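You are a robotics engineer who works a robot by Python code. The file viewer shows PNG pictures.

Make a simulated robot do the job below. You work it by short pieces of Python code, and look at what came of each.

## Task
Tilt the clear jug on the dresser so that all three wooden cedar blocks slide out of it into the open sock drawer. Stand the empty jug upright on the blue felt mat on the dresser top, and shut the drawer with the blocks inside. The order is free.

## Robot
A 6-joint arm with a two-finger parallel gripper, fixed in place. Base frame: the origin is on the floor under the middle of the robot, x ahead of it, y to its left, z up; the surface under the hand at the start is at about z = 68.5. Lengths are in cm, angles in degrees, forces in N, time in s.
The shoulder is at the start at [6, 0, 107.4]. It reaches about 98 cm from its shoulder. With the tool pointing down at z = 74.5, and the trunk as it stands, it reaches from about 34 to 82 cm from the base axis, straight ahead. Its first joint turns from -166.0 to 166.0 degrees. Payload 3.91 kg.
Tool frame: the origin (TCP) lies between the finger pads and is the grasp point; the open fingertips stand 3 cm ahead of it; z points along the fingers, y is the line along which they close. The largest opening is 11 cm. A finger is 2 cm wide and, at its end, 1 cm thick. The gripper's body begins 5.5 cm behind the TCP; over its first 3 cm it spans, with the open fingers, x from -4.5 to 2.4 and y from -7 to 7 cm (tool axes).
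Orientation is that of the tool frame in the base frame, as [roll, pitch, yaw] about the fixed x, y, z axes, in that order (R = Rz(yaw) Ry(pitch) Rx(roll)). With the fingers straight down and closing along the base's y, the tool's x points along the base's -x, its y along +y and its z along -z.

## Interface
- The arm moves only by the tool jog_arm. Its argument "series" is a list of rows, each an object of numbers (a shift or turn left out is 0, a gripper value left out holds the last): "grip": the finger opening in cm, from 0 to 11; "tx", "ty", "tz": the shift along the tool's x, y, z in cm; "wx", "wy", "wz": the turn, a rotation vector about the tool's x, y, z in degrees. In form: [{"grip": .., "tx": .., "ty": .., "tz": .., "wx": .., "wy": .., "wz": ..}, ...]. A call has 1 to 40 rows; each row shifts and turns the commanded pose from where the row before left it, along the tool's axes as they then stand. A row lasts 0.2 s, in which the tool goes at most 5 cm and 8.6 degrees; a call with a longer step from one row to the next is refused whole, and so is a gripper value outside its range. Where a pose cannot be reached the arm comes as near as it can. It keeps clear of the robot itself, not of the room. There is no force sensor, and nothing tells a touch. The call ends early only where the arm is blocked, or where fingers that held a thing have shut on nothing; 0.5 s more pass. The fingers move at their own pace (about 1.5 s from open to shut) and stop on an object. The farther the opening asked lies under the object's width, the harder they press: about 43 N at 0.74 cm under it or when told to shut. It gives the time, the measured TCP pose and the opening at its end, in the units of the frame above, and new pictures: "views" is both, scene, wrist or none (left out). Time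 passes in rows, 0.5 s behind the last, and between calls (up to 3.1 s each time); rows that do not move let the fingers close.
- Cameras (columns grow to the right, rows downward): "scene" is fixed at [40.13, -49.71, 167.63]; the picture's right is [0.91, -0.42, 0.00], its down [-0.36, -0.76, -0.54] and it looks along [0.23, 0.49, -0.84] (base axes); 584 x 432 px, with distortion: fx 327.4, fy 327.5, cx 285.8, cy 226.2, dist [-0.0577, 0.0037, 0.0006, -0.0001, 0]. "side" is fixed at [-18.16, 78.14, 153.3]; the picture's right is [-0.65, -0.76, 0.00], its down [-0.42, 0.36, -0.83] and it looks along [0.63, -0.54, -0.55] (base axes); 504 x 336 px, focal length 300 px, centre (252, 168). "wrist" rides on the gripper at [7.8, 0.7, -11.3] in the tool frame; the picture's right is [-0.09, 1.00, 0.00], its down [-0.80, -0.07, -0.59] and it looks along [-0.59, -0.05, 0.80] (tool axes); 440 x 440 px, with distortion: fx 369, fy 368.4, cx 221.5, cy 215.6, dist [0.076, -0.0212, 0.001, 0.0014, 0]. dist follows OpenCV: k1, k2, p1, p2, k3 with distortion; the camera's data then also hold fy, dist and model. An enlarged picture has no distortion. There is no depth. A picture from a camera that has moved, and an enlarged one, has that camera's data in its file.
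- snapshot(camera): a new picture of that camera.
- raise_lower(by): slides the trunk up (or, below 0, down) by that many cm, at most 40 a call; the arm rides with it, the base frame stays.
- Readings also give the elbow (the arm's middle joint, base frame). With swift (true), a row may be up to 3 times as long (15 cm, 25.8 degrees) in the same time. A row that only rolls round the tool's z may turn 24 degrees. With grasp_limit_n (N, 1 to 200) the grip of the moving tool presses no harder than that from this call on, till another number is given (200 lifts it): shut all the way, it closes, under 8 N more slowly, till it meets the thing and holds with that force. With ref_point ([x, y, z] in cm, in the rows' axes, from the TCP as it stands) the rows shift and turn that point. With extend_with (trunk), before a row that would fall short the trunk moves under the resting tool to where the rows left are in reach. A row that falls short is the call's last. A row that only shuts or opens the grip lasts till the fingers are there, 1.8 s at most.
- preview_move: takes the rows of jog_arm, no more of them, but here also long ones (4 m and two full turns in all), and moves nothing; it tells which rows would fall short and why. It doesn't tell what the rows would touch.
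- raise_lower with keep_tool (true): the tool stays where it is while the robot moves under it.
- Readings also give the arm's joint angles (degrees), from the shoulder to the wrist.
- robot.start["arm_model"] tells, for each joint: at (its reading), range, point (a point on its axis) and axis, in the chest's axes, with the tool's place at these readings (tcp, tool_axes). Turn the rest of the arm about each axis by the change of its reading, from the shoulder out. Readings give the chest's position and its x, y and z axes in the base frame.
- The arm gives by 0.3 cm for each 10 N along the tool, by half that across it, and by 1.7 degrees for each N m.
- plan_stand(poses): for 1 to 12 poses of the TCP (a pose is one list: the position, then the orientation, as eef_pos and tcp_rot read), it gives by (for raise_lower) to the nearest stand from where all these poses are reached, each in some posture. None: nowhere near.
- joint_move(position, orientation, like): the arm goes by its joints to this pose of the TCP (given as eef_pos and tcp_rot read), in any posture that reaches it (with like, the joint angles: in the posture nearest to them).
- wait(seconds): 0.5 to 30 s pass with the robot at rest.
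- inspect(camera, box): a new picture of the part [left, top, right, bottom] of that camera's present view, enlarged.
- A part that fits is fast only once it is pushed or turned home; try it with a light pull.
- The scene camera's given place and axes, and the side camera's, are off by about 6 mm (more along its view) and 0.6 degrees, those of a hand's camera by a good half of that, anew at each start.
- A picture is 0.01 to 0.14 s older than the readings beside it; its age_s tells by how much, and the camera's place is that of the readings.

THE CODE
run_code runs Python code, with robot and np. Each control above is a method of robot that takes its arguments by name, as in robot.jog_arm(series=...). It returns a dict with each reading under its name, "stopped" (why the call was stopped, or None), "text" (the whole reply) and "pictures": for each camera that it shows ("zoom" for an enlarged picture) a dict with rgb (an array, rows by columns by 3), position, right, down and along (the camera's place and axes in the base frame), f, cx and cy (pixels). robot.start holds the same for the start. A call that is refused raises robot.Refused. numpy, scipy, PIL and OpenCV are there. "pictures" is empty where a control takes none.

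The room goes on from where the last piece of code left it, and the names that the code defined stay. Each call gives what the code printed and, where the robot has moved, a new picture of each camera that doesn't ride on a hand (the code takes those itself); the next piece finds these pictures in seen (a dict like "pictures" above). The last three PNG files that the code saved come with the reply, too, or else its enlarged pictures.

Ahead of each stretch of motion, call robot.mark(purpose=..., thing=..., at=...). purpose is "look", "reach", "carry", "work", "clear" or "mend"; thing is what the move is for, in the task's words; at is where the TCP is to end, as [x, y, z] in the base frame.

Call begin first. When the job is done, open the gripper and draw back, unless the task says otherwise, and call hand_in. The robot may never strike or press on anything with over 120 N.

Request:
begin()

```text
The code runs in /workdir/runs/start0.
t: 0.0
eef_pos: [40.94, 17.61, 117.84]
tcp_rot: [-180.0, 0.1, -179.9]
opening: 11.02
joint angles: [-26.8, -0.9, 0.0, 110.9, 0.0, 70.0, 26.8]
elbow: [8.98, 1.44, 147.33]
trunk travel left (down, up): [-49.9, 11.1]
chest position: [-0.07, 0.02, 107.32]
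chest axes: [[1.0, 0.0, -0.0001], [0.0, 1.0, 0.0], [0.0001, 0.0, 1.0]]
at 0 s; pictures: scene, side
```

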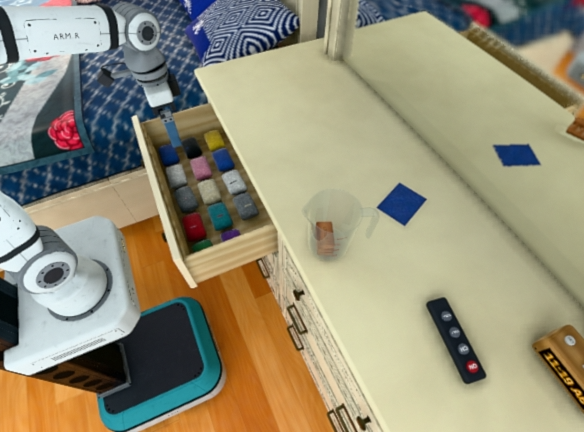

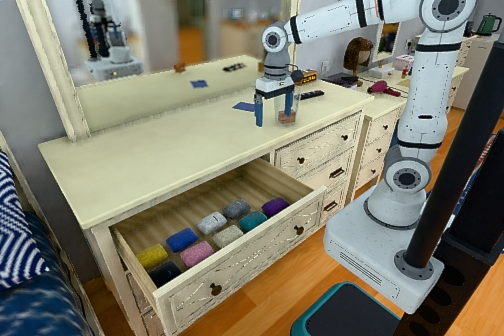

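```python
from PIL import Image
print(robot.start.keys())
print(robot.start['arm_model'])
def save(r,name,key=None):
    p=r['pictures']; k=key or list(p.keys())[0]
    Image.fromarray(p[k]['rgb']).save(name); return p[k]
z1=save(robot.inspect(camera='scene',box=[285,165,435,275]),'a.png')
z2=save(robot.inspect(camera='side',box=[225,70,325,140]),'b.png')
w0=save(robot.snapshot(camera='wrist'),'c.png')
for z in (z1,z2,w0): print({k:(v if k!='rgb' else v.shape) for k,v in z.items()})
```

```text
dict_keys(['stopped', 'text', 't', 'eef_pos', 'tcp_rot', 'opening', 'joint angles', 'elbow', 'trunk travel left (down, up)', 'chest position', 'chest axes', 'pictures', 'arm_model'])
{'at': [-26.83, -0.93, 0.0, 110.91, 0.0, 70.02, 26.83], 'range': [[-164.0, 164.0], [-84.0, 118.0], [0.0, 0.0], [2.0, 147.0], [-164.0, 164.0], [-115.0, 115.0], [-172.0, 172.0]], 'point': [[6.0, 0.0, -15.98], [5.99, 0.0, 0.02], [5.82, -0.09, 12.01], [8.79, 1.41, 40.07], [19.87, 7.01, 39.58], [40.97, 17.68, 30.98], [40.97, 17.68, 23.98]], 'axis': [[0.0001, 0.0, -1.0], [-0.4513, 0.8924, 0.0], [0.0, 0.0, 0.0], [-0.4513, 0.8924, 0.0], [0.8387, 0.4241, -0.3417], [-0.4513, 0.8924, 0.0], [0.0001, 0.0, -1.0]], 'slides': [False, False, False, False, False, False, False], 'tcp': [40.97, 17.68, 10.48], 'tool_axes': [[-1.0, 0.0, -0.0001], [0.0, 1.0, 0.0], [0.0001, 0.0, -1.0]]}
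{'position': array([ 40.13, -49.71, 167.63]), 'right': array([ 0.9061, -0.423 ,  0.    ]), 'down': array([-0.3551, -0.7607, -0.5434]), 'along': array([ 0.2299,  0.4924, -0.8395]), 'f': 1256.2, 'cx': 3.0, 'cy': 242.6, 'age_s': 0.06, 'rgb': (436, 584, 3)}
{'position': array([-18.16,  78.14, 153.3 ]), 'right': array([-0.6498, -0.7601,  0.    ]), 'down': array([-0.4215,  0.3604, -0.8321]), 'along': array([ 0.6325, -0.5407, -0.5546]), 'f': 1437.4, 'cx': 141.6, 'cy': 470.4, 'age_s': 0.097, 'rgb': (336, 504, 3)}
{'position': array([ 33.06,  18.53, 129.26]), 'right': array([ 0.0881,  0.9961, -0.0015]), 'down': array([ 0.8019, -0.0701,  0.5933]), 'along': array([ 0.5909, -0.0534, -0.805 ]), 'f': 369.0, 'cx': 221.5, 'cy': 215.6, 'fy': 368.4, 'dist': array([ 0.076 , -0.0212,  0.001 ,  0.0014,  0.    ]), 'model': 'radial', 'age_s': 0.017, 'rgb': (440, 440, 3)}
at 0 s; pictures: a.png, b.png, c.png
```

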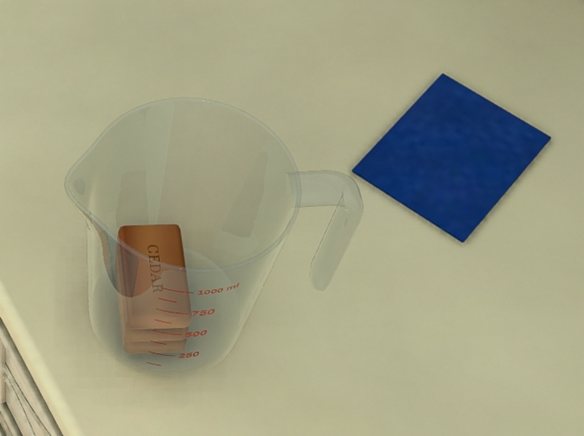

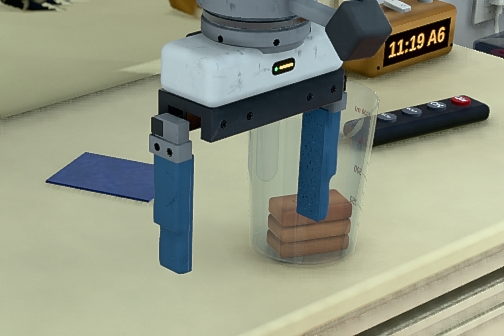

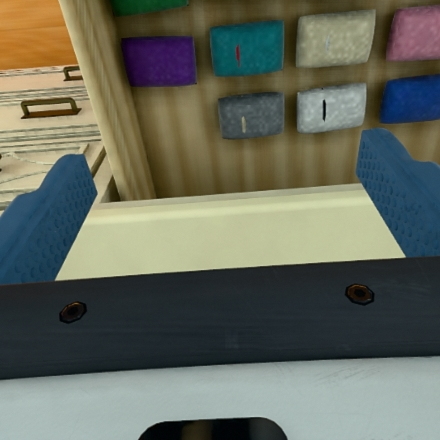

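```python
import cv2
def up(p,name,s=2):
    im=Image.fromarray(p['rgb']); im=im.resize((im.width*s,im.height*s),Image.LANCZOS); im.save(name); return p
def insp(cam,box): return robot.inspect(camera=cam,box=box)['pictures']['zoom']
s3=up(insp('scene',[100,60,380,300]),'a.png')
s4=up(insp('side',[20,110,370,336]),'b.png')
sc=robot.snapshot(camera='scene')['pictures']['scene']
sd=robot.snapshot(camera='side')['pictures']['side']
up(sc,'c.png')
for z in (s3,s4,sc,sd): print({k:(v if k!='rgb' else v.shape) for k,v in z.items()})
```

```text
{'position': array([ 40.13, -49.71, 167.63]), 'right': array([ 0.9061, -0.423 ,  0.    ]), 'down': array([-0.3551, -0.7607, -0.5434]), 'along': array([ 0.2299,  0.4924, -0.8395]), 'f': 576.9, 'cx': 376.8, 'cy': 303.5, 'age_s': 0.06, 'rgb': (436, 584, 3)}
{'position': array([-18.16,  78.14, 153.3 ]), 'right': array([-0.6498, -0.7601,  0.    ]), 'down': array([-0.4215,  0.3604, -0.8321]), 'along': array([ 0.6325, -0.5407, -0.5546]), 'f': 431.2, 'cx': 334.1, 'cy': 94.1, 'age_s': 0.097, 'rgb': (336, 504, 3)}
{'position': array([ 40.13, -49.71, 167.63]), 'right': array([ 0.9061, -0.423 ,  0.    ]), 'down': array([-0.3551, -0.7607, -0.5434]), 'along': array([ 0.2299,  0.4924, -0.8395]), 'f': 327.4, 'cx': 285.8, 'cy': 226.2, 'fy': 327.5, 'dist': array([-0.0577,  0.0037,  0.0006, -0.0001,  0.    ]), 'model': 'radial', 'age_s': 0.06, 'rgb': (432, 584, 3)}
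{'position': array([-18.16,  78.14, 153.3 ]), 'right': array([-0.6498, -0.7601,  0.    ]), 'down': array([-0.4215,  0.3604, -0.8321]), 'along': array([ 0.6325, -0.5407, -0.5546]), 'f': 299.5, 'cx': 252.0, 'cy': 168.0, 'age_s': 0.097, 'rgb': (336, 504, 3)}
at 0 s; pictures: a.png, b.png, c.png
```

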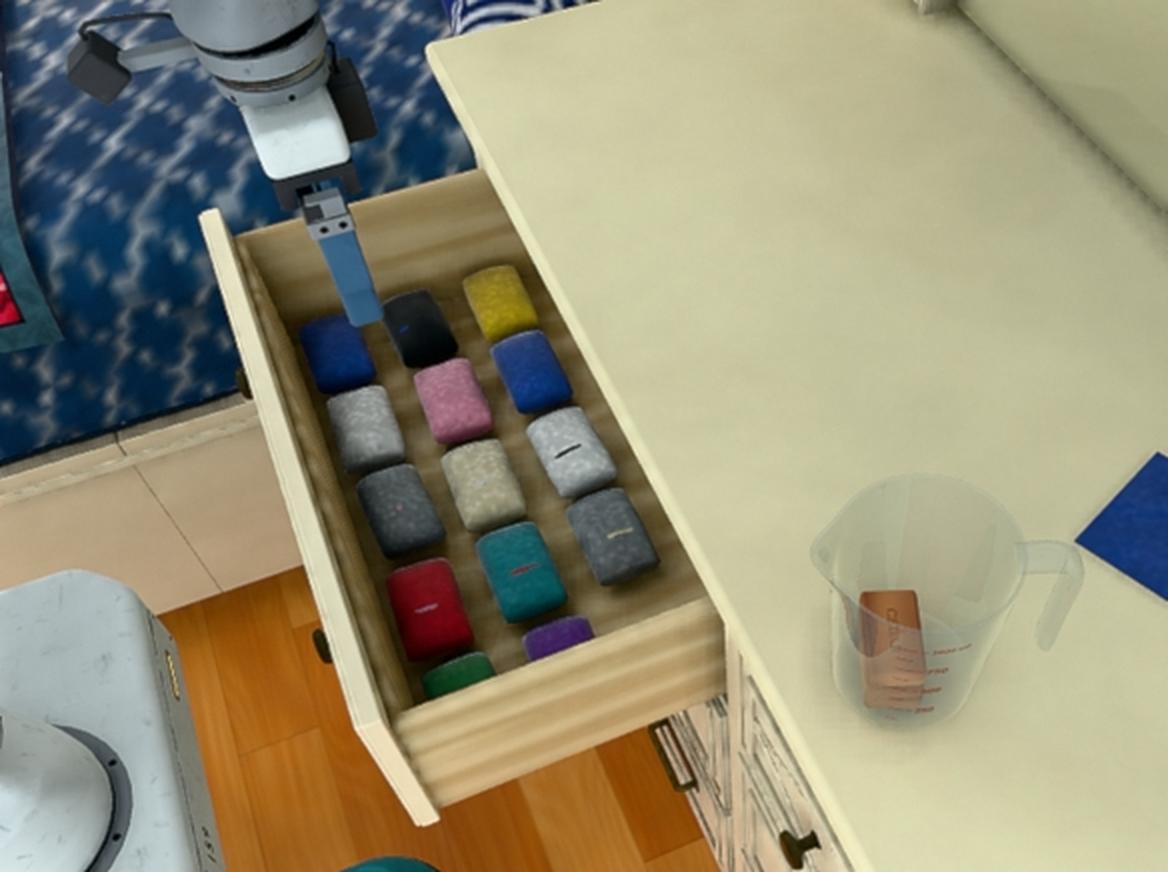

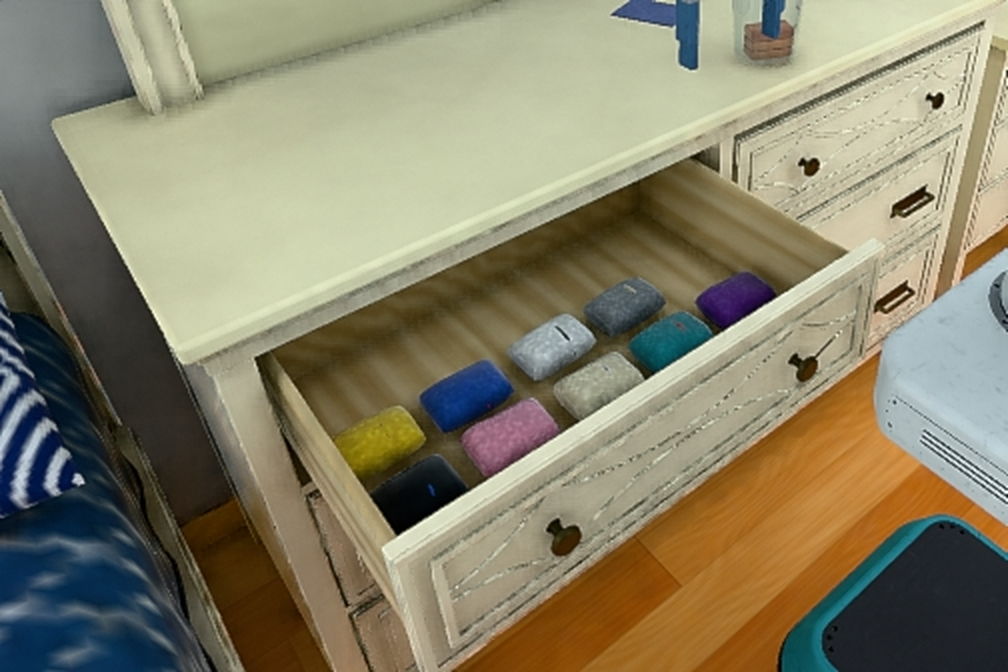

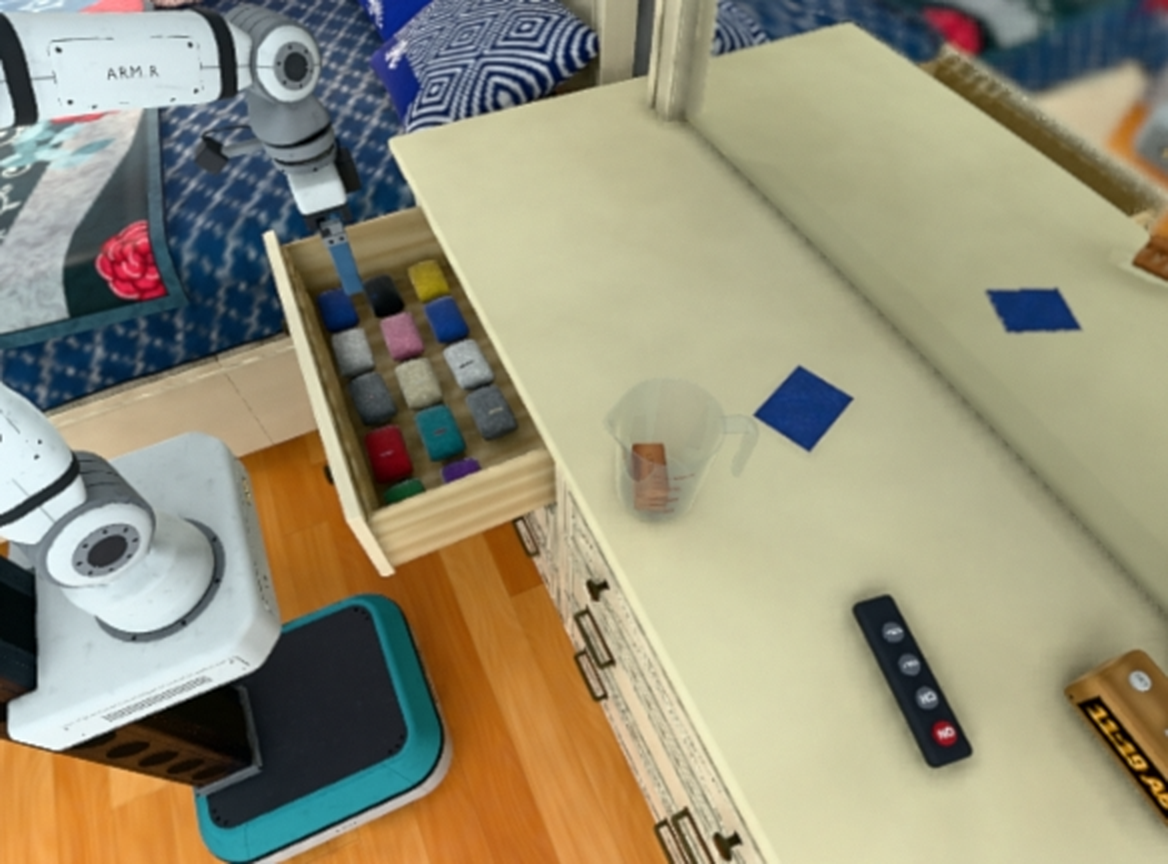

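```python
def ray(p,u,v,s=1):
    u=(u+0.5)/s-0.5 if s!=1 else u; v=(v+0.5)/s-0.5 if s!=1 else v
    if 'dist' in p:
        K=np.array([[p['f'],0,p['cx']],[0,p.get('fy',p['f']),p['cy']],[0,0,1]])
        x,y=cv2.undistortPoints(np.array([[[u,v]]],float),K,np.array(p['dist']))[0,0]
    else: x=(u-p['cx'])/p['f']; y=(v-p['cy'])/p['f']
    d=x*np.array(p['right'])+y*np.array(p['down'])+np.array(p['along'])
    return np.array(p['position'],float),d/np.linalg.norm(d)
def tri(*rs):
    A=np.zeros((3,3));b=np.zeros(3)
    for o,d in rs:
        M=np.eye(3)-np.outer(d,d);A+=M;b+=M@o
    X=np.linalg.solve(A,b)
    return X.round(2),[round(float(np.linalg.norm(np.cross(X-o,d))),2) for o,d in rs]
def onz(r,z):
    o,d=r; return (o+d*(z-o[2])/d[2])
def proj(p,X):
    X=np.atleast_2d(X)-p['position']
    c=np.stack([X@p['right'],X@p['down'],X@p['along']],1)
    K=np.array([[p['f'],0,p['cx']],[0,p.get('fy',p['f']),p['cy']],[0,0,1]])
    return cv2.projectPoints(c,np.zeros(3),np.zeros(3),K,np.array(p.get('dist',np.zeros(5))))[0][:,0]
np.set_printoptions(precision=2,suppress=True)
print('top corner',tri(ray(s3,428,46,2),ray(s4,182,358,2)))
print('drawer front far outer top',tri(ray(s3,199,214,2),ray(s4,394,556,2)))
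print('drawer front far inner top',tri(ray(s3,216,209,2),ray(s4,384,545,2)))
print('drawer front near outer top',tri(ray(s3,358,728,2),ray(s4,884,246,2)))
print('drawer front near inner top',tri(ray(s3,382,720,2),ray(s4,873,239,2)))
print('mat A',tri(ray(z1,443,73),ray(z2,46,181)))
print('mat B',tri(ray(z1,551,138),ray(z2,85,152)))
print('knob far',tri(ray(s3,240,381,2),ray(s4,567,541,2)))
print('knob near',tri(ray(s3,320,646,2),ray(s4,808,369,2)))
print('knob other drawer',tri(ray(s3,792,850,2),ray(s4,812,167,2)))
print('sock grey',tri(ray(s3,620,534,2),ray(s4,630,287,2)))
print('sock white',tri(ray(s3,568,452,2),ray(s4,562,332,2)))
```

```text
top corner (array([58.4 , 74.94, 94.06]), [0.62, 0.62])
drawer front far outer top (array([29.72, 67.6 , 87.32]), [0.02, 0.02])
drawer front far inner top (array([31.44, 67.79, 87.17]), [0.06, 0.06])
drawer front near outer top (array([29.77,  0.89, 86.69]), [0.37, 0.37])
drawer front near inner top (array([31.63,  0.78, 86.69]), [0.34, 0.34])
mat A (array([96.92, -7.07, 94.65]), [0.08, 0.08])
mat B (array([100.63, -15.41,  94.55]), [0.22, 0.22])
knob far (array([27.33, 52.39, 77.51]), [0.01, 0.01])
knob near (array([27.45, 16.56, 77.13]), [0.33, 0.33])
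knob other drawer (array([ 58.21, -19.05,  76.6 ]), [0.47, 0.47])
sock grey (array([57.78, 20.22, 72.54]), [0.3, 0.3])
sock white (array([56.68, 32.92, 72.35]), [0.22, 0.22])
at 0 s; pictures: none, as the robot has not moved
```

```python
for uv in [(443,73),(551,138),(464,242),(352,171)]: print('mat',onz(ray(z1,*uv),94.6))
for uv in [(46,181),(85,152),(152,200)]: print('mat side',onz(ray(z2,*uv),94.6))
for uv in [(428,46),(870,870),(660,490)]: print('edge',onz(ray(s3,*uv,2),94.3))
for uv in [(182,358),(52,122),(1000,10)]: print('edge side',onz(ray(s4,*uv,2),94.3))
j1=up(insp('scene',[295,180,391,270]),'a.png')
j2=up(insp('side',[262,78,318,132]),'b.png')
j3=up(insp('side',[130,40,280,110]),'c.png')
```

```text
mat [96.87 -7.11 94.6 ]
mat [100.33 -15.58  94.6 ]
mat [ 89.09 -20.34  94.6 ]
mat [ 85.46 -11.93  94.6 ]
mat side [97.18 -7.2  94.6 ]
mat side [100.97 -15.49  94.6 ]
mat side [ 86.11 -12.4   94.6 ]
edge [58.83 75.53 94.3 ]
edge [ 58.41 -28.63  94.3 ]
edge [58.1   6.81 94.3 ]
edge side [57.15 74.77 94.3 ]
edge side [117.81  75.13  94.3 ]
edge side [ 54.43 -61.94  94.3 ]
at 0 s; pictures: a.png, b.png, c.png
```

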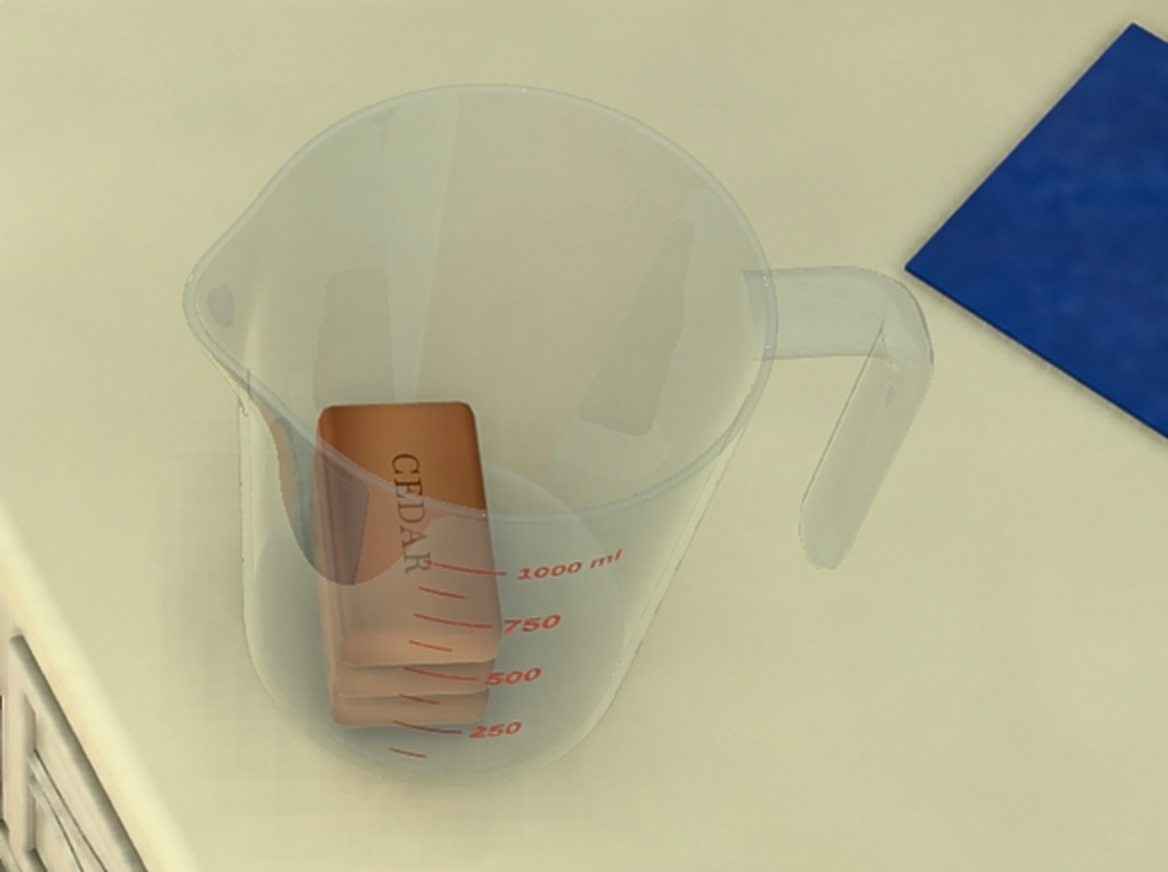

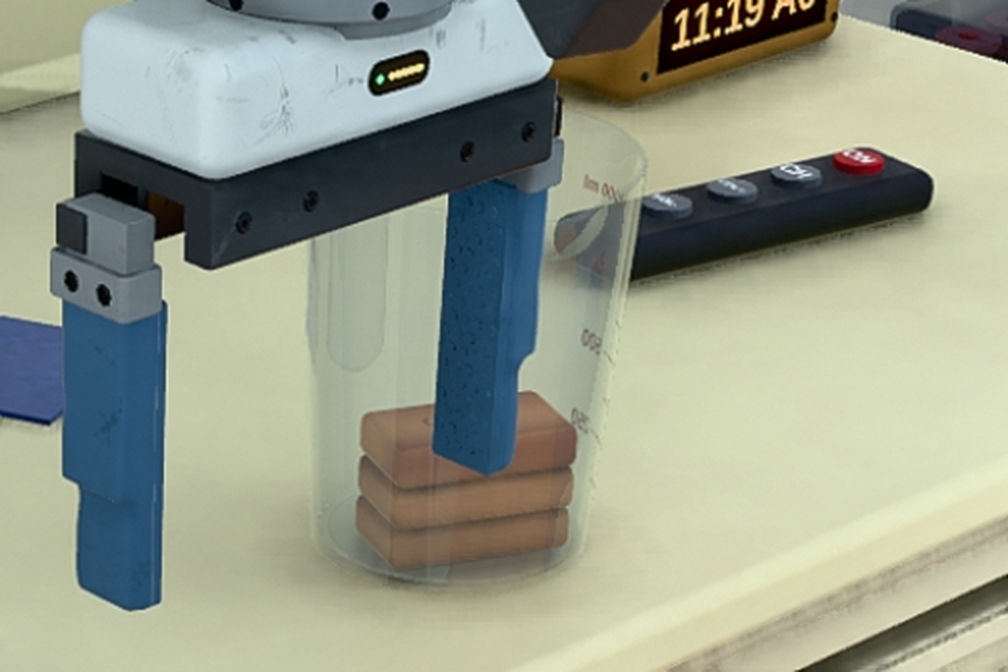

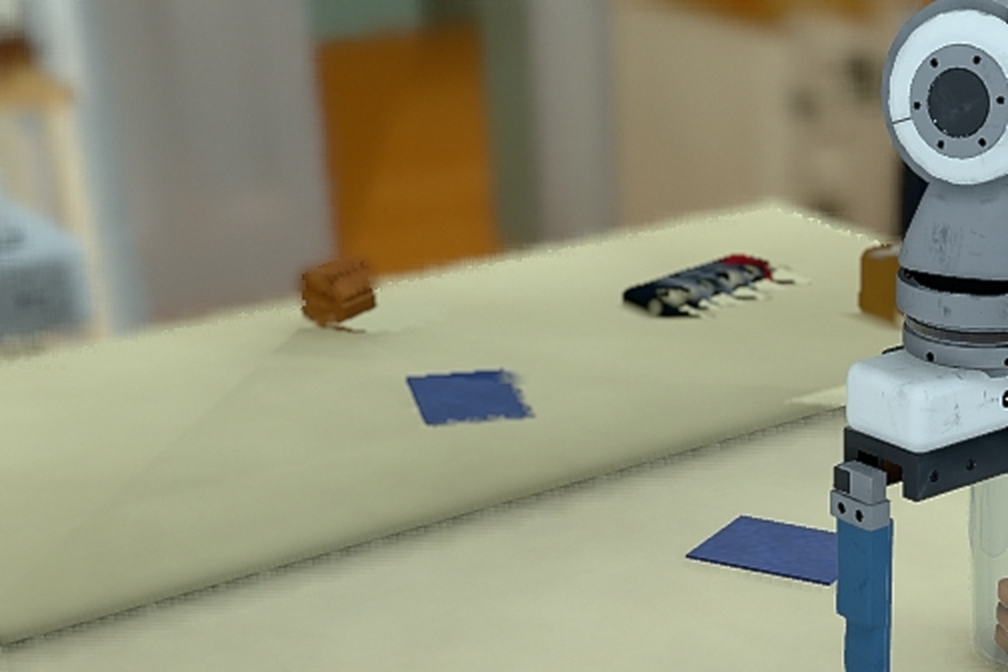

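```python
from scipy.optimize import least_squares
def circ(P):
    P=np.array(P)[:,:2]
    A=np.c_[2*P,np.ones(len(P))]; s=np.linalg.lstsq(A,(P**2).sum(1),rcond=None)[0]
    r=np.sqrt(s[2]+s[0]**2+s[1]**2); return s[:2],r,np.std(np.linalg.norm(P-s[:2],axis=1))
bot=[(250,620),(270,690),(330,745),(400,772),(480,778),(550,758),(600,710),(625,640),(605,560),(560,500),(490,467)]
print(circ([onz(ray(j1,*b,2),94.4) for b in bot]))
bot2=[(312,520),(340,560),(400,580),(470,585),(540,572),(582,545)]
print(circ([onz(ray(j2,*b,2),94.4) for b in bot2]))
rim=[(400,95),(490,84),(600,98),(700,160),(760,250),(777,320),(760,400),(700,470),(620,510),(530,522),(440,505)]
for z in (107,108,109,110,111,112):
    c=circ([onz(ray(j1,*b,2),z) for b in rim]); print(z,c,'spout',onz(ray(j1,184,300,2),z), 'side r',[round(np.linalg.norm(onz(ray(j2,*b,2),z)[:2]-c[0]),2) for b in [(650,165),(600,120),(630,135)]])
print('handle bottom',tri(ray(j1,826,562,2),ray(j2,355,367,2)))
print('block corners',tri(ray(j1,320,408,2),ray(j2,394,442,2)),tri(ray(j1,470,402,2),ray(j2,361,413,2)),tri(ray(j1,345,640,2),ray(j2,575,420,2)),tri(ray(j1,500,632,2),ray(j2,535,392,2)))
```

```text
(array([ 67.83, -16.11]), np.float64(5.01837326971011), np.float64(0.05743581873499534))
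(array([ 69.42, -17.18]), np.float64(5.080059317560806), np.float64(0.04874193312280801))
107 (array([ 68.85, -14.92]), np.float64(6.3624398903091945), np.float64(0.06493927214434318)) spout [ 61.81 -11.91 107.  ] side r [np.float64(10.02), np.float64(12.72), np.float64(11.95)]
108 (array([ 68.38, -15.49]), np.float64(6.257501082948107), np.float64(0.06386819722854932)) spout [ 61.45 -12.53 108.  ] side r [np.float64(7.59), np.float64(9.6), np.float64(9.01)]
109 (array([ 67.91, -16.07]), np.float64(6.152562275587484), np.float64(0.06279712231275676)) spout [ 61.09 -13.15 109.  ] side r [np.float64(5.86), np.float64(6.58), np.float64(6.32)]
110 (array([ 67.43, -16.64]), np.float64(6.047623468226114), np.float64(0.06172604739696998)) spout [ 60.73 -13.78 110.  ] side r [np.float64(5.53), np.float64(3.86), np.float64(4.36)]
111 (array([ 66.96, -17.22]), np.float64(5.942684660865023), np.float64(0.06065497248118017)) spout [ 60.38 -14.4  111.  ] side r [np.float64(6.8), np.float64(2.68), np.float64(4.27)]
112 (array([ 66.49, -17.79]), np.float64(5.837745853503476), np.float64(0.05958389756538684)) spout [ 60.02 -15.02 112.  ] side r [np.float64(9.02), np.float64(4.48), np.float64(6.14)]
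handle bottom (array([ 77.04, -20.13,  97.3 ]), [0.4, 0.4])
block corners (array([ 66.5 , -11.66,  99.93]), [0.55, 0.55]) (array([ 69.97, -13.18,  99.66]), [0.28, 0.28]) (array([ 63.79, -18.06,  99.93]), [0.5, 0.5]) (array([ 67.29, -19.48,  99.63]), [0.28, 0.28])
at 0 s; pictures: none, as the robot has not moved
```

```python
from scipy.spatial.transform import Rotation as Rot, Slerp
am=robot.start['arm_model']; q0=np.array(am['at']); rng=np.array(am['range'])
chest=np.array(robot.start['chest position'])
def fk(q,ch=None,allp=False):
    ch=chest if ch is None else ch
    R=np.eye(3);t=np.zeros(3);pts=[]
    for i in range(7):
        a=np.array(am['axis'][i]);p=np.array(am['point'][i])
        pts.append(R@p+t+ch)
        if np.linalg.norm(a)<0.5: continue
        Ri=Rot.from_rotvec(a/np.linalg.norm(a)*np.radians(q[i]-q0[i])).as_matrix()
        t=t+R@(p-Ri@p);R=R@Ri
    P=R@np.array(am['tcp'])+t+ch; RR=R@np.array(am['tool_axes']).T
    return (P,RR,np.array(pts)) if allp else (P,RR)
idx=[0,1,3,4,5,6]
def ik(P,R,qi,ch=None):
    def f(x):
        q=np.zeros(7);q[idx]=x;p,r=fk(q,ch)
        return np.r_[p-P,20*Rot.from_matrix(r@R.T).as_rotvec()]
    s=least_squares(f,np.array(qi)[idx],method='lm')
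    q=np.zeros(7);q[idx]=s.x
    return q,np.linalg.norm(s.fun)
def margin(q): return min(np.min((q-rng[:,0])[idx]),np.min((rng[:,1]-q)[idx]))
print(fk(q0))
# hand geometry in the side picture
for n,uv,z in [('tipL',(137,610),114.84),('tipL',(160,602),114.84),('tipL',(78,588),114.84),('tipR',(434,452),114.84),('tipR',(490,475),114.84),('tipR',(512,464),114.84),('rail',(210,269),123.34),('rail',(551,160),123.34)]:
    print(n,onz(ray(j2,*uv,2),z)-np.array(robot.start['eef_pos']))
# handle in the jug's radial plane
C=np.array([67.85,-16.1,94.4]); 
hd=np.array([0.919,-0.394,0]); td=np.array([0.394,0.919,0])
def onplane(r,P,n):
    o,d=r; return o+d*((P-o)@n)/(d@n)
for n,uv,off in [('top far',(775,270),1.1),('top far',(860,267),1.1),('top near',(775,360),-1.1),('top near',(865,356),-1.1),('bend',(915,300),0.8),('outer',(933,370),-0.7),('outer',(845,552),-0.7),('inner',(880,330),0.7),('inner',(803,505),0.7),('end',(826,568),0)]:
    X=onplane(ray(j1,*uv,2),C+off*td,td); print(n,round((X-C)@hd,2),round(X[2]-C[2],2))
for z in (107.5,108,108.5):
    a=onz(ray(j1,775,270,2),z);b=onz(ray(j1,860,267,2),z);c=onz(ray(j1,775,360,2),z-0.4);d=onz(ray(j1,865,356,2),z-0.4)
    print(z,np.degrees(np.arctan2(*(b-a)[[1,0]])),np.degrees(np.arctan2(*(d-c)[[1,0]])),[(round((x-C)@td,2)) for x in (a,b,c,d)])
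print('remote',onz(ray(sc,436,301),96),onz(ray(sc,475,378),96),'clock',onz(ray(sc,533,345),100))
print('chest',tri(ray(sc,100,217),ray(sd,329,222)))
```

```text
(array([ 40.9,  17.7, 117.8]), array([[-1.,  0.,  0.],
       [ 0.,  1.,  0.],
       [-0.,  0., -1.]]))
tipL [-0.45  7.15 -3.  ]
tipL [-0.49  6.45 -3.  ]
tipL [ 1.34  7.42 -3.  ]
tipR [ 1.43 -4.7  -3.  ]
tipR [-0.48 -4.74 -3.  ]
tipR [-0.37 -5.66 -3.  ]
rail [-1.74  6.32  5.5 ]
rail [-1.79 -4.61  5.5 ]
top far 6.53 13.71
top far 8.52 13.75
top near 6.28 13.22
top near 8.35 13.29
bend 9.98 12.78
outer 10.3 12.04
outer 10.03 3.76
inner 9.38 11.72
inner 9.16 3.84
end 10.08 1.78
107.5 -22.539727489389715 -21.95933308281055 [np.float64(1.54), np.float64(1.57), np.float64(-0.75), np.float64(-0.7)]
108 -22.539727489389634 -21.959333082810677 [np.float64(1.18), np.float64(1.2), np.float64(-1.09), np.float64(-1.04)]
108.5 -22.539727489389392 -21.959333082810456 [np.float64(0.82), np.float64(0.84), np.float64(-1.43), np.float64(-1.38)]
remote [ 82.4  -40.88  96.  ] [ 79.28 -57.8   96.  ] clock [ 92.53 -58.02 100.  ]
chest (array([14.82, 19.92, 92.43]), [0.7, 0.7])
at 0 s; pictures: none, as the robot has not moved
```

```python
def Rz(a): return Rot.from_euler('z',a,degrees=True).as_matrix()
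def Ry(a): return Rot.from_euler('y',a,degrees=True).as_matrix()
def Rx(a): return Rot.from_euler('x',a,degrees=True).as_matrix()
# jug frame: origin base centre, x toward handle, z up
def grasp(al,h=8.5,dz=1.0):
    a=np.radians(al); z=np.array([0,np.cos(a),-np.sin(a)]); y=np.array([1.,0,0]); x=np.cross(y,z)
    return np.array([9.7,0,h])-dz*z, np.c_[x,y,z]
def tool_of(Pj,Rj,g): return Pj+Rj@g[0],Rj@g[1]
SP=np.array([-7.4,0,14.6])
def jug_pose(S,paz,tilt,delta=0):
    # pour direction azimuth paz; lip point S
    Rj=Rz(paz-180)@Ry(-tilt)@Rz(delta)
    return S-Rj@SP,Rj
for al in (10,15,20):
    g=grasp(al)
    P,R=tool_of(C,Rz(-22.7),g)
    q,e=ik(P,R,[30,60,0,40,100,95,70]); print(al,'grasp',P,q,round(e,3))
    for yaw in (-60,-70,-80,-90,-100):
        P,R=tool_of(np.array([93,-13.7,94.7]),Rz(yaw),g); q2,e=ik(P,R,q); print('  mat',yaw,P,q2,round(e,3))
g=grasp(15)
for S,paz,de in [((42,40,86),157,0),((42,45,86),165,0),((42,35,86),165,0),((42,35,86),175,0),((42,40,86),157,20),((42,40,86),145,20),((42,35,86),145,30),((42,35,86),135,45)]:
    q=np.array([-30,20,0,130,150,70,40.]);print(S,paz,de)
    for t in (60,90,110,130):
        P,R=tool_of(*jug_pose(np.array(S,float),paz,t,de),g);q,e=ik(P,R,q);print('   ',t,P,q,round(e,2),fk(q,allp=True)[2][5])
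```

```text
10 grasp [ 76.42 -20.75 103.07] [32.14 69.    0.   44.86 77.   94.45 64.81] 0.0
  mat -60 [ 97.   -22.59 103.37] [23.29 85.03  0.   11.24 82.91 48.53 89.23] 2.47
  mat -70 [ 95.39 -23.15 103.37] [23.1  77.42  0.   26.8  90.7  42.31 79.82] 0.0
  mat -80 [ 93.71 -23.42 103.37] [ 21.64  66.49   0.    49.64 112.43  33.99  57.43] 0.0
  mat -90 [ 92.02 -23.4  103.37] [ 19.56  60.66   0.    61.87 136.92  28.87  35.78] 0.0
  mat -100 [ 90.35 -23.08 103.37] [ 16.88  56.84   0.    69.93 165.18  27.49  12.01] 0.0
15 grasp [ 76.43 -20.73 103.16] [31.83 67.44  0.   45.16 72.65 92.41 65.83] 0.0
  mat -60 [ 97.01 -22.58 103.46] [23.04 83.82  0.   11.24 75.77 48.38 94.53] 2.655
  mat -70 [ 95.41 -23.15 103.46] [22.89 77.92  0.   22.93 79.57 41.96 90.38] 0.0
  mat -80 [ 93.73 -23.42 103.46] [ 21.48  65.85   0.    47.99 100.79  30.9   68.48] 0.0
  mat -90 [ 92.03 -23.4  103.46] [ 19.45  59.83   0.    60.48 126.29  23.53  46.09] 0.0
  mat -100 [ 90.36 -23.08 103.46] [ 16.84  55.9    0.    68.65 160.81  20.51  16.28] 0.0
20 grasp [ 76.44 -20.71 103.24] [31.4  65.96  0.   45.36 68.26 90.47 67.06] 0.0
  mat -60 [ 97.04 -22.57 103.54] [22.7  82.67  0.   11.24 68.76 48.55 99.7 ] 2.937
  mat -70 [ 95.43 -23.14 103.54] [ 22.6   82.22   0.    11.24  64.79  44.59 106.05] 0.053
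  mat -80 [ 93.76 -23.42 103.54] [21.25 65.72  0.   45.36 86.47 29.24 82.32] 0.0
  mat -90 [ 92.06 -23.4  103.54] [ 19.3   59.42   0.    58.33 109.54  19.25  62.57] 0.0
  mat -100 [ 90.39 -23.09 103.54] [ 16.79  55.34   0.    66.7  151.57  13.5   25.44] 0.0
(42, 40, 86) 157 0
    60 [54.15 33.79 97.89] [-25.57  39.5    0.   127.78 150.2   71.44 -54.51] 0.0 [ 42.18  17.36 100.54]
    90 [ 47.    36.83 103.1 ] [-35.99  32.93   0.   136.92 163.75  80.26 -87.16] 0.0 [ 34.38  20.67 103.1 ]
    110 [ 41.29  39.25 104.07] [ -44.91   33.29    0.    141.06  172.07   89.48 -108.58] 0.0 [ 28.97  22.97 102.25]
    130 [ 35.62  41.66 102.85] [ -53.93   38.08    0.    142.68  178.53  100.34 -129.03] 0.0 [24.15 25.02 99.44]
(42, 45, 86) 165 0
    60 [54.89 40.54 97.89] [-29.83  42.47   0.   118.52 144.97  66.68 -49.98] 0.0 [ 45.33  22.61 100.54]
    90 [ 47.39  42.56 103.1 ] [-38.46  35.46   0.   128.97 157.71  75.55 -84.15] 0.0 [ 37.14  24.8  103.1 ]
    110 [ 41.4   44.16 104.07] [ -45.86   35.07    0.    134.23  164.99   84.74 -106.59] 0.0 [ 31.46  26.32 102.25]
    130 [ 35.45  45.75 102.85] [ -53.5    38.91    0.    137.09  170.19   95.64 -128.32] 0.0 [26.4  27.68 99.44]
(42, 35, 86) 165 0
    60 [54.89 30.54 97.89] [-17.72  40.11   0.   125.74 133.56  72.6  -50.56] 0.0 [ 45.33  12.61 100.54]
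    90 [ 47.39  32.56 103.1 ] [-25.35  32.64   0.   137.94 144.98  82.27 -84.61] 0.0 [ 37.14  14.8  103.1 ]
    110 [ 41.4   34.16 104.07] [ -32.57   32.55    0.    144.64  151.79   92.61 -108.03] 0.0 [ 31.46  16.32 102.25]
    130 [ 35.45  35.75 102.85] [ -40.79   37.78    0.    148.75  156.82  105.6  -131.62] 0.0 [26.4  17.68 99.44]
(42, 35, 86) 175 0
    60 [55.47 32.85 97.89] [-17.35  42.4    0.   118.73 121.84  72.05 -44.76] 0.0 [ 49.17  13.53 100.54]
    90 [ 47.73  33.53 103.1 ] [-22.27  34.19   0.   132.82 131.53  81.31 -80.31] 0.0 [ 40.72  14.26 103.1 ]
    110 [ 41.56  34.07 104.07] [ -27.03   33.28    0.    141.11  136.37   91.03 -105.48] 0.0 [ 34.87  14.78 102.25]
    130 [ 35.42  34.61 102.85] [ -32.69   37.79    0.    146.99  138.65  103.19 -132.22] 0.0 [29.65 15.23 99.44]
(42, 40, 86) 157 20
    60 [56.13 39.37 97.28] [-28.49  37.22   0.   115.38 132.27  44.55 -41.47] 0.0 [ 47.75  22.71 105.8 ]
    90 [ 49.31  42.27 102.4 ] [-41.06  27.88   0.   126.58 166.72  45.68 -89.35] 0.0 [ 37.15  27.21 109.17]
    110 [ 43.82  44.59 103.41] [ -51.75   27.38    0.    131.53  187.24   56.23 -117.75] 0.0 [ 29.83  30.32 107.96]
    130 [ 38.35  46.92 102.32] [ -62.26   32.47    0.    133.4   200.6    71.75 -138.67] 0.0 [ 23.33  33.08 104.09]
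(42, 40, 86) 145 20
    60 [55.69 36.44 97.28] [-29.87  34.38   0.   122.1  151.45  44.04 -51.36] 0.0 [ 44.03  21.89 105.8 ]
    90 [ 49.62  40.7  102.4 ] [-44.82  27.07   0.   128.32 187.49  46.26 -98.67] 0.0 [ 34.6   28.5  109.17]
    110 [ 44.74  44.12 103.41] [ -56.17   28.28    0.    129.48  206.57   56.9  -125.09] 0.0 [ 28.08  33.06 107.96]
    130 [ 39.86  47.53 102.32] [ -66.2    34.4     0.    127.93  217.82   70.82 -144.49] 0.0 [ 22.3   37.11 104.1 ]
(42, 35, 86) 145 30
    60 [56.83 34.03 96.32] [-25.54  33.63   0.   118.68 131.91  34.97 -39.26] 0.0 [ 47.29  19.78 107.55]
    90 [ 51.21  37.97 101.29] [ -40.92   24.98    0.    126.79  185.     32.96 -101.19] 0.0 [ 37.03  26.96 111.19]
    110 [ 46.64  41.17 102.37] [ -53.05   25.73    0.    129.08  211.73   46.19 -132.95] 0.0 [ 29.94  31.92 109.86]
    130 [ 42.04  44.39 101.47] [ -63.98   32.06    0.    128.34  224.9    63.75 -151.33] 0.0 [ 23.66  36.32 105.64]
(42, 35, 86) 135 45
    60 [58.16 34.97 94.14] [-27.94  35.49   0.   111.06 110.81  19.54 -14.06] 0.0 [ 49.96  23.37 108.92]
    90 [54.2  38.94 98.77] [-43.43  29.17   0.   114.68  57.29 -16.56  32.68] 0.0 [ 40.55  32.79 112.78]
    110 [ 50.86  42.28 100.  ] [-54.4   31.35   0.   113.76  73.5  -37.36  11.73] 0.0 [ 34.05  39.28 111.35]
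    130 [47.42 45.71 99.54] [-63.6   38.22   0.   110.26  76.84 -57.55   2.43] 0.0 [ 28.29  45.05 106.86]
at 0 s; pictures: none, as the robot has not moved
```

```python
print('edge from wrist',[onz(ray(w0,*uv),z) for uv in [(105,209),(355,190)] for z in (93.5,94.5)])
def pose_of(r): return np.array(r['eef_pos'],float),Rot.from_euler('xyz',r['tcp_rot'],degrees=True).as_matrix()
last=robot.start; cmd=pose_of(last)
def bez(pts,s):
    p=[np.array(x,float) for x in pts]
    while len(p)>1: p=[a*(1-s)+b*s for a,b in zip(p[:-1],p[1:])]
    return p[0]
def slerp(R0,R1,s): return R0@Rot.from_rotvec(s*Rot.from_matrix(R0.T@R1).as_rotvec()).as_matrix()
def sm(s): s=np.clip(s,0,1); return s*s*(3-2*s)
def sample(f,v=4.0,w=7.0,a0=3,a1=3):
    ss=np.linspace(0,1,401);ps=[f(s) for s in ss]
    c=[0]
    for (p,R),(p2,R2),s in zip(ps[:-1],ps[1:],ss):
        vv=v(s) if callable(v) else v; ww=w(s) if callable(w) else w
        c.append(c[-1]+((np.linalg.norm(p2-p)/vv)**4+(np.degrees(Rot.from_matrix(R.T@R2).magnitude())/ww)**4)**0.25+1e-9)
    c=np.array(c);n=1
    while True:
        k=np.arange(n)+0.5; sp=np.minimum(1,np.minimum(k/a0,(n-k)/a1))
        if sp.sum()>=c[-1]: break
        n+=1
    u=np.cumsum(sp)/sp.sum()*c[-1]
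    return [f(s) for s in np.interp(u,c,ss)]
def rows_of(poses,start,grip=None):
    rows=[];p,R=start
    for i,(p2,R2) in enumerate(poses):
        t=R.T@(p2-p);w=np.degrees(Rot.from_matrix(R.T@R2).as_rotvec())
        r=dict(zip(['tx','ty','tz','wx','wy','wz'],[round(float(x),4) for x in np.r_[t,w]]))
        if grip is not None: r['grip']=float(grip((i+1)/len(poses)) if callable(grip) else grip)
        rows.append(r);p,R=p2,R2
    return rows
def check(poses,q=None,show=True):
    q=np.array(last['joint angles']) if q is None else q
    for p,R in poses:
        q2,e=ik(p,R,q,np.array(last['chest position']))
        if show: print(p,q2.round(0),'m',round(margin(q2)),'dq',round(np.abs(q2-q).max(),1),'e',round(e,2),'cam',(p+R@[7.8,0.7,-11.3]).round(0))
        q=q2
    return q
def go(poses,grip=None,**kw):
    global last,cmd
    r=robot.jog_arm(series=rows_of(poses,cmd,grip),**kw)
    last=r; print(r['text'])
    cmd=poses[-1] if not r['stopped'] else pose_of(r)
    p,R=pose_of(r); print('err',p-poses[-1][0],np.degrees(Rot.from_matrix(R@poses[-1][1].T).as_rotvec()))
    return r
g=grasp(15)
Pg,Rg=tool_of(C,Rz(-22.7),g)
Ppre=Pg-7.0*Rg[:,2]
P0,R0=cmd
f=lambda s:(bez([P0,(50,-10,121),Ppre-17*Rg[:,2]+[0,0,6],Ppre-5*Rg[:,2],Ppre],s),slerp(R0,Rg,1-(1-min(1,s/0.85))**1.6))
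path1=sample(f,v=4.5,w=7.5)
check(path1)
hand=np.array([[x,y,z] for x in (-1,1) for y in (-6.5,0,6.5) for z in (3,0,-3)]+[[x,y,z] for x in (-4.5,2.4) for y in (-7,0,7) for z in (-5.5,-8.5)]+[[10,0,-11],[8,0,-8]])
for p,R in path1[:-5]:
    X=p+hand@R.T; d=np.hypot(np.maximum(0,np.linalg.norm(X[:,:2]-C[:2],axis=1)-6.2),np.maximum(0,X[:,2]-109.5)); print(round(d.min(),1),end=' ')
print(robot.preview_move(series=rows_of(path1,cmd))['text'])
```

```text
edge from wrist [array([57.14,  2.53, 93.5 ]), array([56.47,  2.98, 94.5 ]), array([57.02, 31.54, 93.5 ]), array([56.35, 31.17, 94.5 ])]
[ 41.11  17.09 117.9 ] [-26.  -1.   0. 111.   1.  70.  26.] m 36 dq 1.3 e 0.0 cam [ 33.  18. 129.]
[ 41.64  15.52 118.06] [-22.  -1.   0. 111.   3.  71.  24.] m 36 dq 3.6 e 0.0 cam [ 34.  16. 130.]
[ 42.57  12.88 118.28] [-16.  -1.   0. 110.   7.  72.  21.] m 37 dq 6.0 e 0.0 cam [ 36.  13. 130.]
[ 43.75   9.66 118.48] [ -9.   0.   0. 109.  11.  74.  18.] m 38 dq 7.1 e 0.0 cam [ 37.  10. 131.]
[ 45.01   6.42 118.6 ] [ -2.   2.   0. 107.  15.  77.  15.] m 38 dq 6.8 e 0.0 cam [ 39.   6. 131.]
[ 46.33   3.16 118.64] [  4.   5.   0. 105.  18.  80.  13.] m 35 dq 6.3 e 0.0 cam [ 41.   3. 131.]
[ 47.72  -0.09 118.6 ] [ 10.   8.   0. 102.  21.  83.  12.] m 32 dq 5.8 e 0.0 cam [ 43.  -1. 131.]
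[ 49.18  -3.34 118.48] [15. 12.  0. 98. 24. 87. 12.] m 28 dq 5.2 e 0.0 cam [ 45.  -5. 131.]
[ 50.69  -6.55 118.28] [20. 16.  0. 94. 26. 90. 13.] m 25 dq 4.6 e 0.0 cam [ 47.  -8. 131.]
[ 52.25  -9.72 118.  ] [24. 20.  0. 90. 29. 94. 14.] m 21 dq 4.7 e 0.0 cam [ 49. -12. 131.]
[ 53.87 -12.83 117.62] [27. 25.  0. 84. 32. 97. 17.] m 18 dq 5.2 e 0.0 cam [ 51. -16. 131.]
[ 55.54 -15.85 117.15] [ 31.  30.   0.  79.  35. 100.  20.] m 15 dq 5.7 e 0.0 cam [ 53. -19. 130.]
[ 57.27 -18.77 116.58] [ 33.  35.   0.  73.  38. 103.  25.] m 12 dq 6.1 e 0.0 cam [ 55. -23. 129.]
[ 59.04 -21.54 115.89] [ 35.  41.   0.  66.  42. 106.  30.] m 9 dq 6.6 e 0.0 cam [ 57. -26. 129.]
[ 60.86 -24.12 115.08] [ 37.  46.   0.  59.  46. 109.  36.] m 6 dq 7.0 e 0.0 cam [ 59. -29. 128.]
[ 62.73 -26.46 114.14] [ 39.  52.   0.  52.  51. 110.  43.] m 5 dq 7.4 e 0.0 cam [ 61. -32. 126.]
[ 64.63 -28.48 113.03] [ 40.  57.   0.  44.  56. 111.  51.] m 4 dq 7.8 e 0.0 cam [ 62. -35. 125.]
[ 66.58 -30.06 111.74] [ 41.  63.   0.  37.  61. 111.  59.] m 4 dq 8.2 e 0.0 cam [ 64. -37. 123.]
[ 68.56 -31.03 110.21] [ 41.  68.   0.  31.  66. 109.  67.] m 6 dq 7.6 e 0.0 cam [ 66. -39. 121.]
[ 70.66 -31.01 108.3 ] [ 41.  71.   0.  30.  70. 106.  72.] m 9 dq 5.0 e 0.0 cam [ 68. -39. 119.]
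[ 72.61 -29.36 106.21] [ 39.  71.   0.  33.  71. 102.  72.] m 13 dq 4.2 e 0.0 cam [ 70. -38. 117.]
[ 73.54 -27.62 105.2 ] [37. 70.  0. 36. 71. 99. 70.] m 16 dq 2.9 e 0.0 cam [ 71. -36. 116.]
[ 73.82 -26.97 104.97] [37. 70.  0. 37. 71. 99. 70.] m 16 dq 1.2 e 0.0 cam [ 71. -35. 115.]
31.3 29.7 27.2 24.3 21.7 19.4 17.4 15.7 13.7 12.0 9.5 7.5 6.0 4.9 4.2 4.0 4.5 5.1 every row is in reach
at 0 s; pictures: scene, side
```

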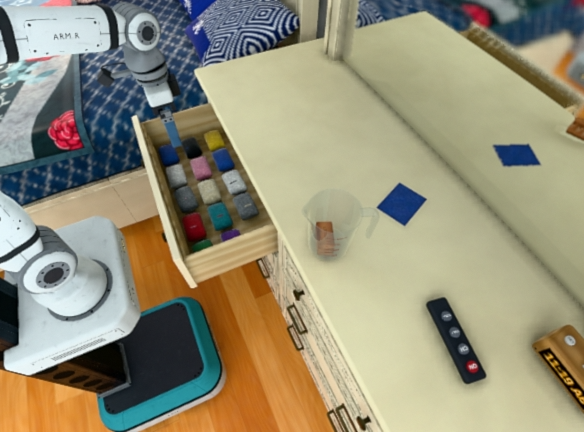

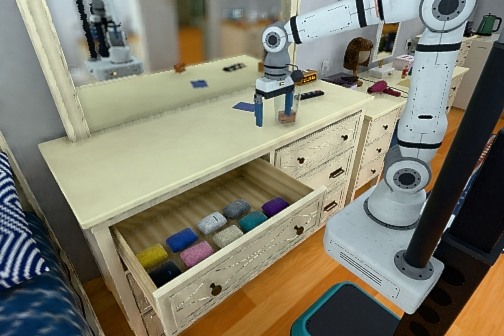

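```python
robot.mark(purpose='reach',thing='clear jug',at=[round(float(x),1) for x in Pg])
r=go(path1,grip=lambda s:round(11-7.2*min(1,s/0.6),2),views='wrist')
w1=up(r['pictures']['wrist'],'a.png')
k1=up(insp('scene',[295,170,435,290]),'b.png')
k2=up(insp('side',[255,70,325,132]),'c.png')
```

```text
t: 5.0
eef_pos: [73.7, -26.82, 104.79]
tcp_rot: [179.8, -75.0, 67.5]
opening: 3.85
joint angles: [36.8, 69.1, 0.0, 39.0, 71.2, 98.2, 68.5]
elbow: [37.29, -23.24, 118.5]
joints allow a turn about the tool's z of: [100.0, -240.0]
trunk travel left (down, up): [-49.9, 11.1]
chest position: [-0.06, 0.01, 107.32]
chest axes: [[1.0, 0.0, -0.0002], [0.0, 1.0, 0.0], [0.0002, 0.0, 1.0]]
err [-0.12  0.15 -0.18] [-0.02 -0.05  0.01]
at 5 s; pictures: scene, side, a.png, b.png, c.png
```

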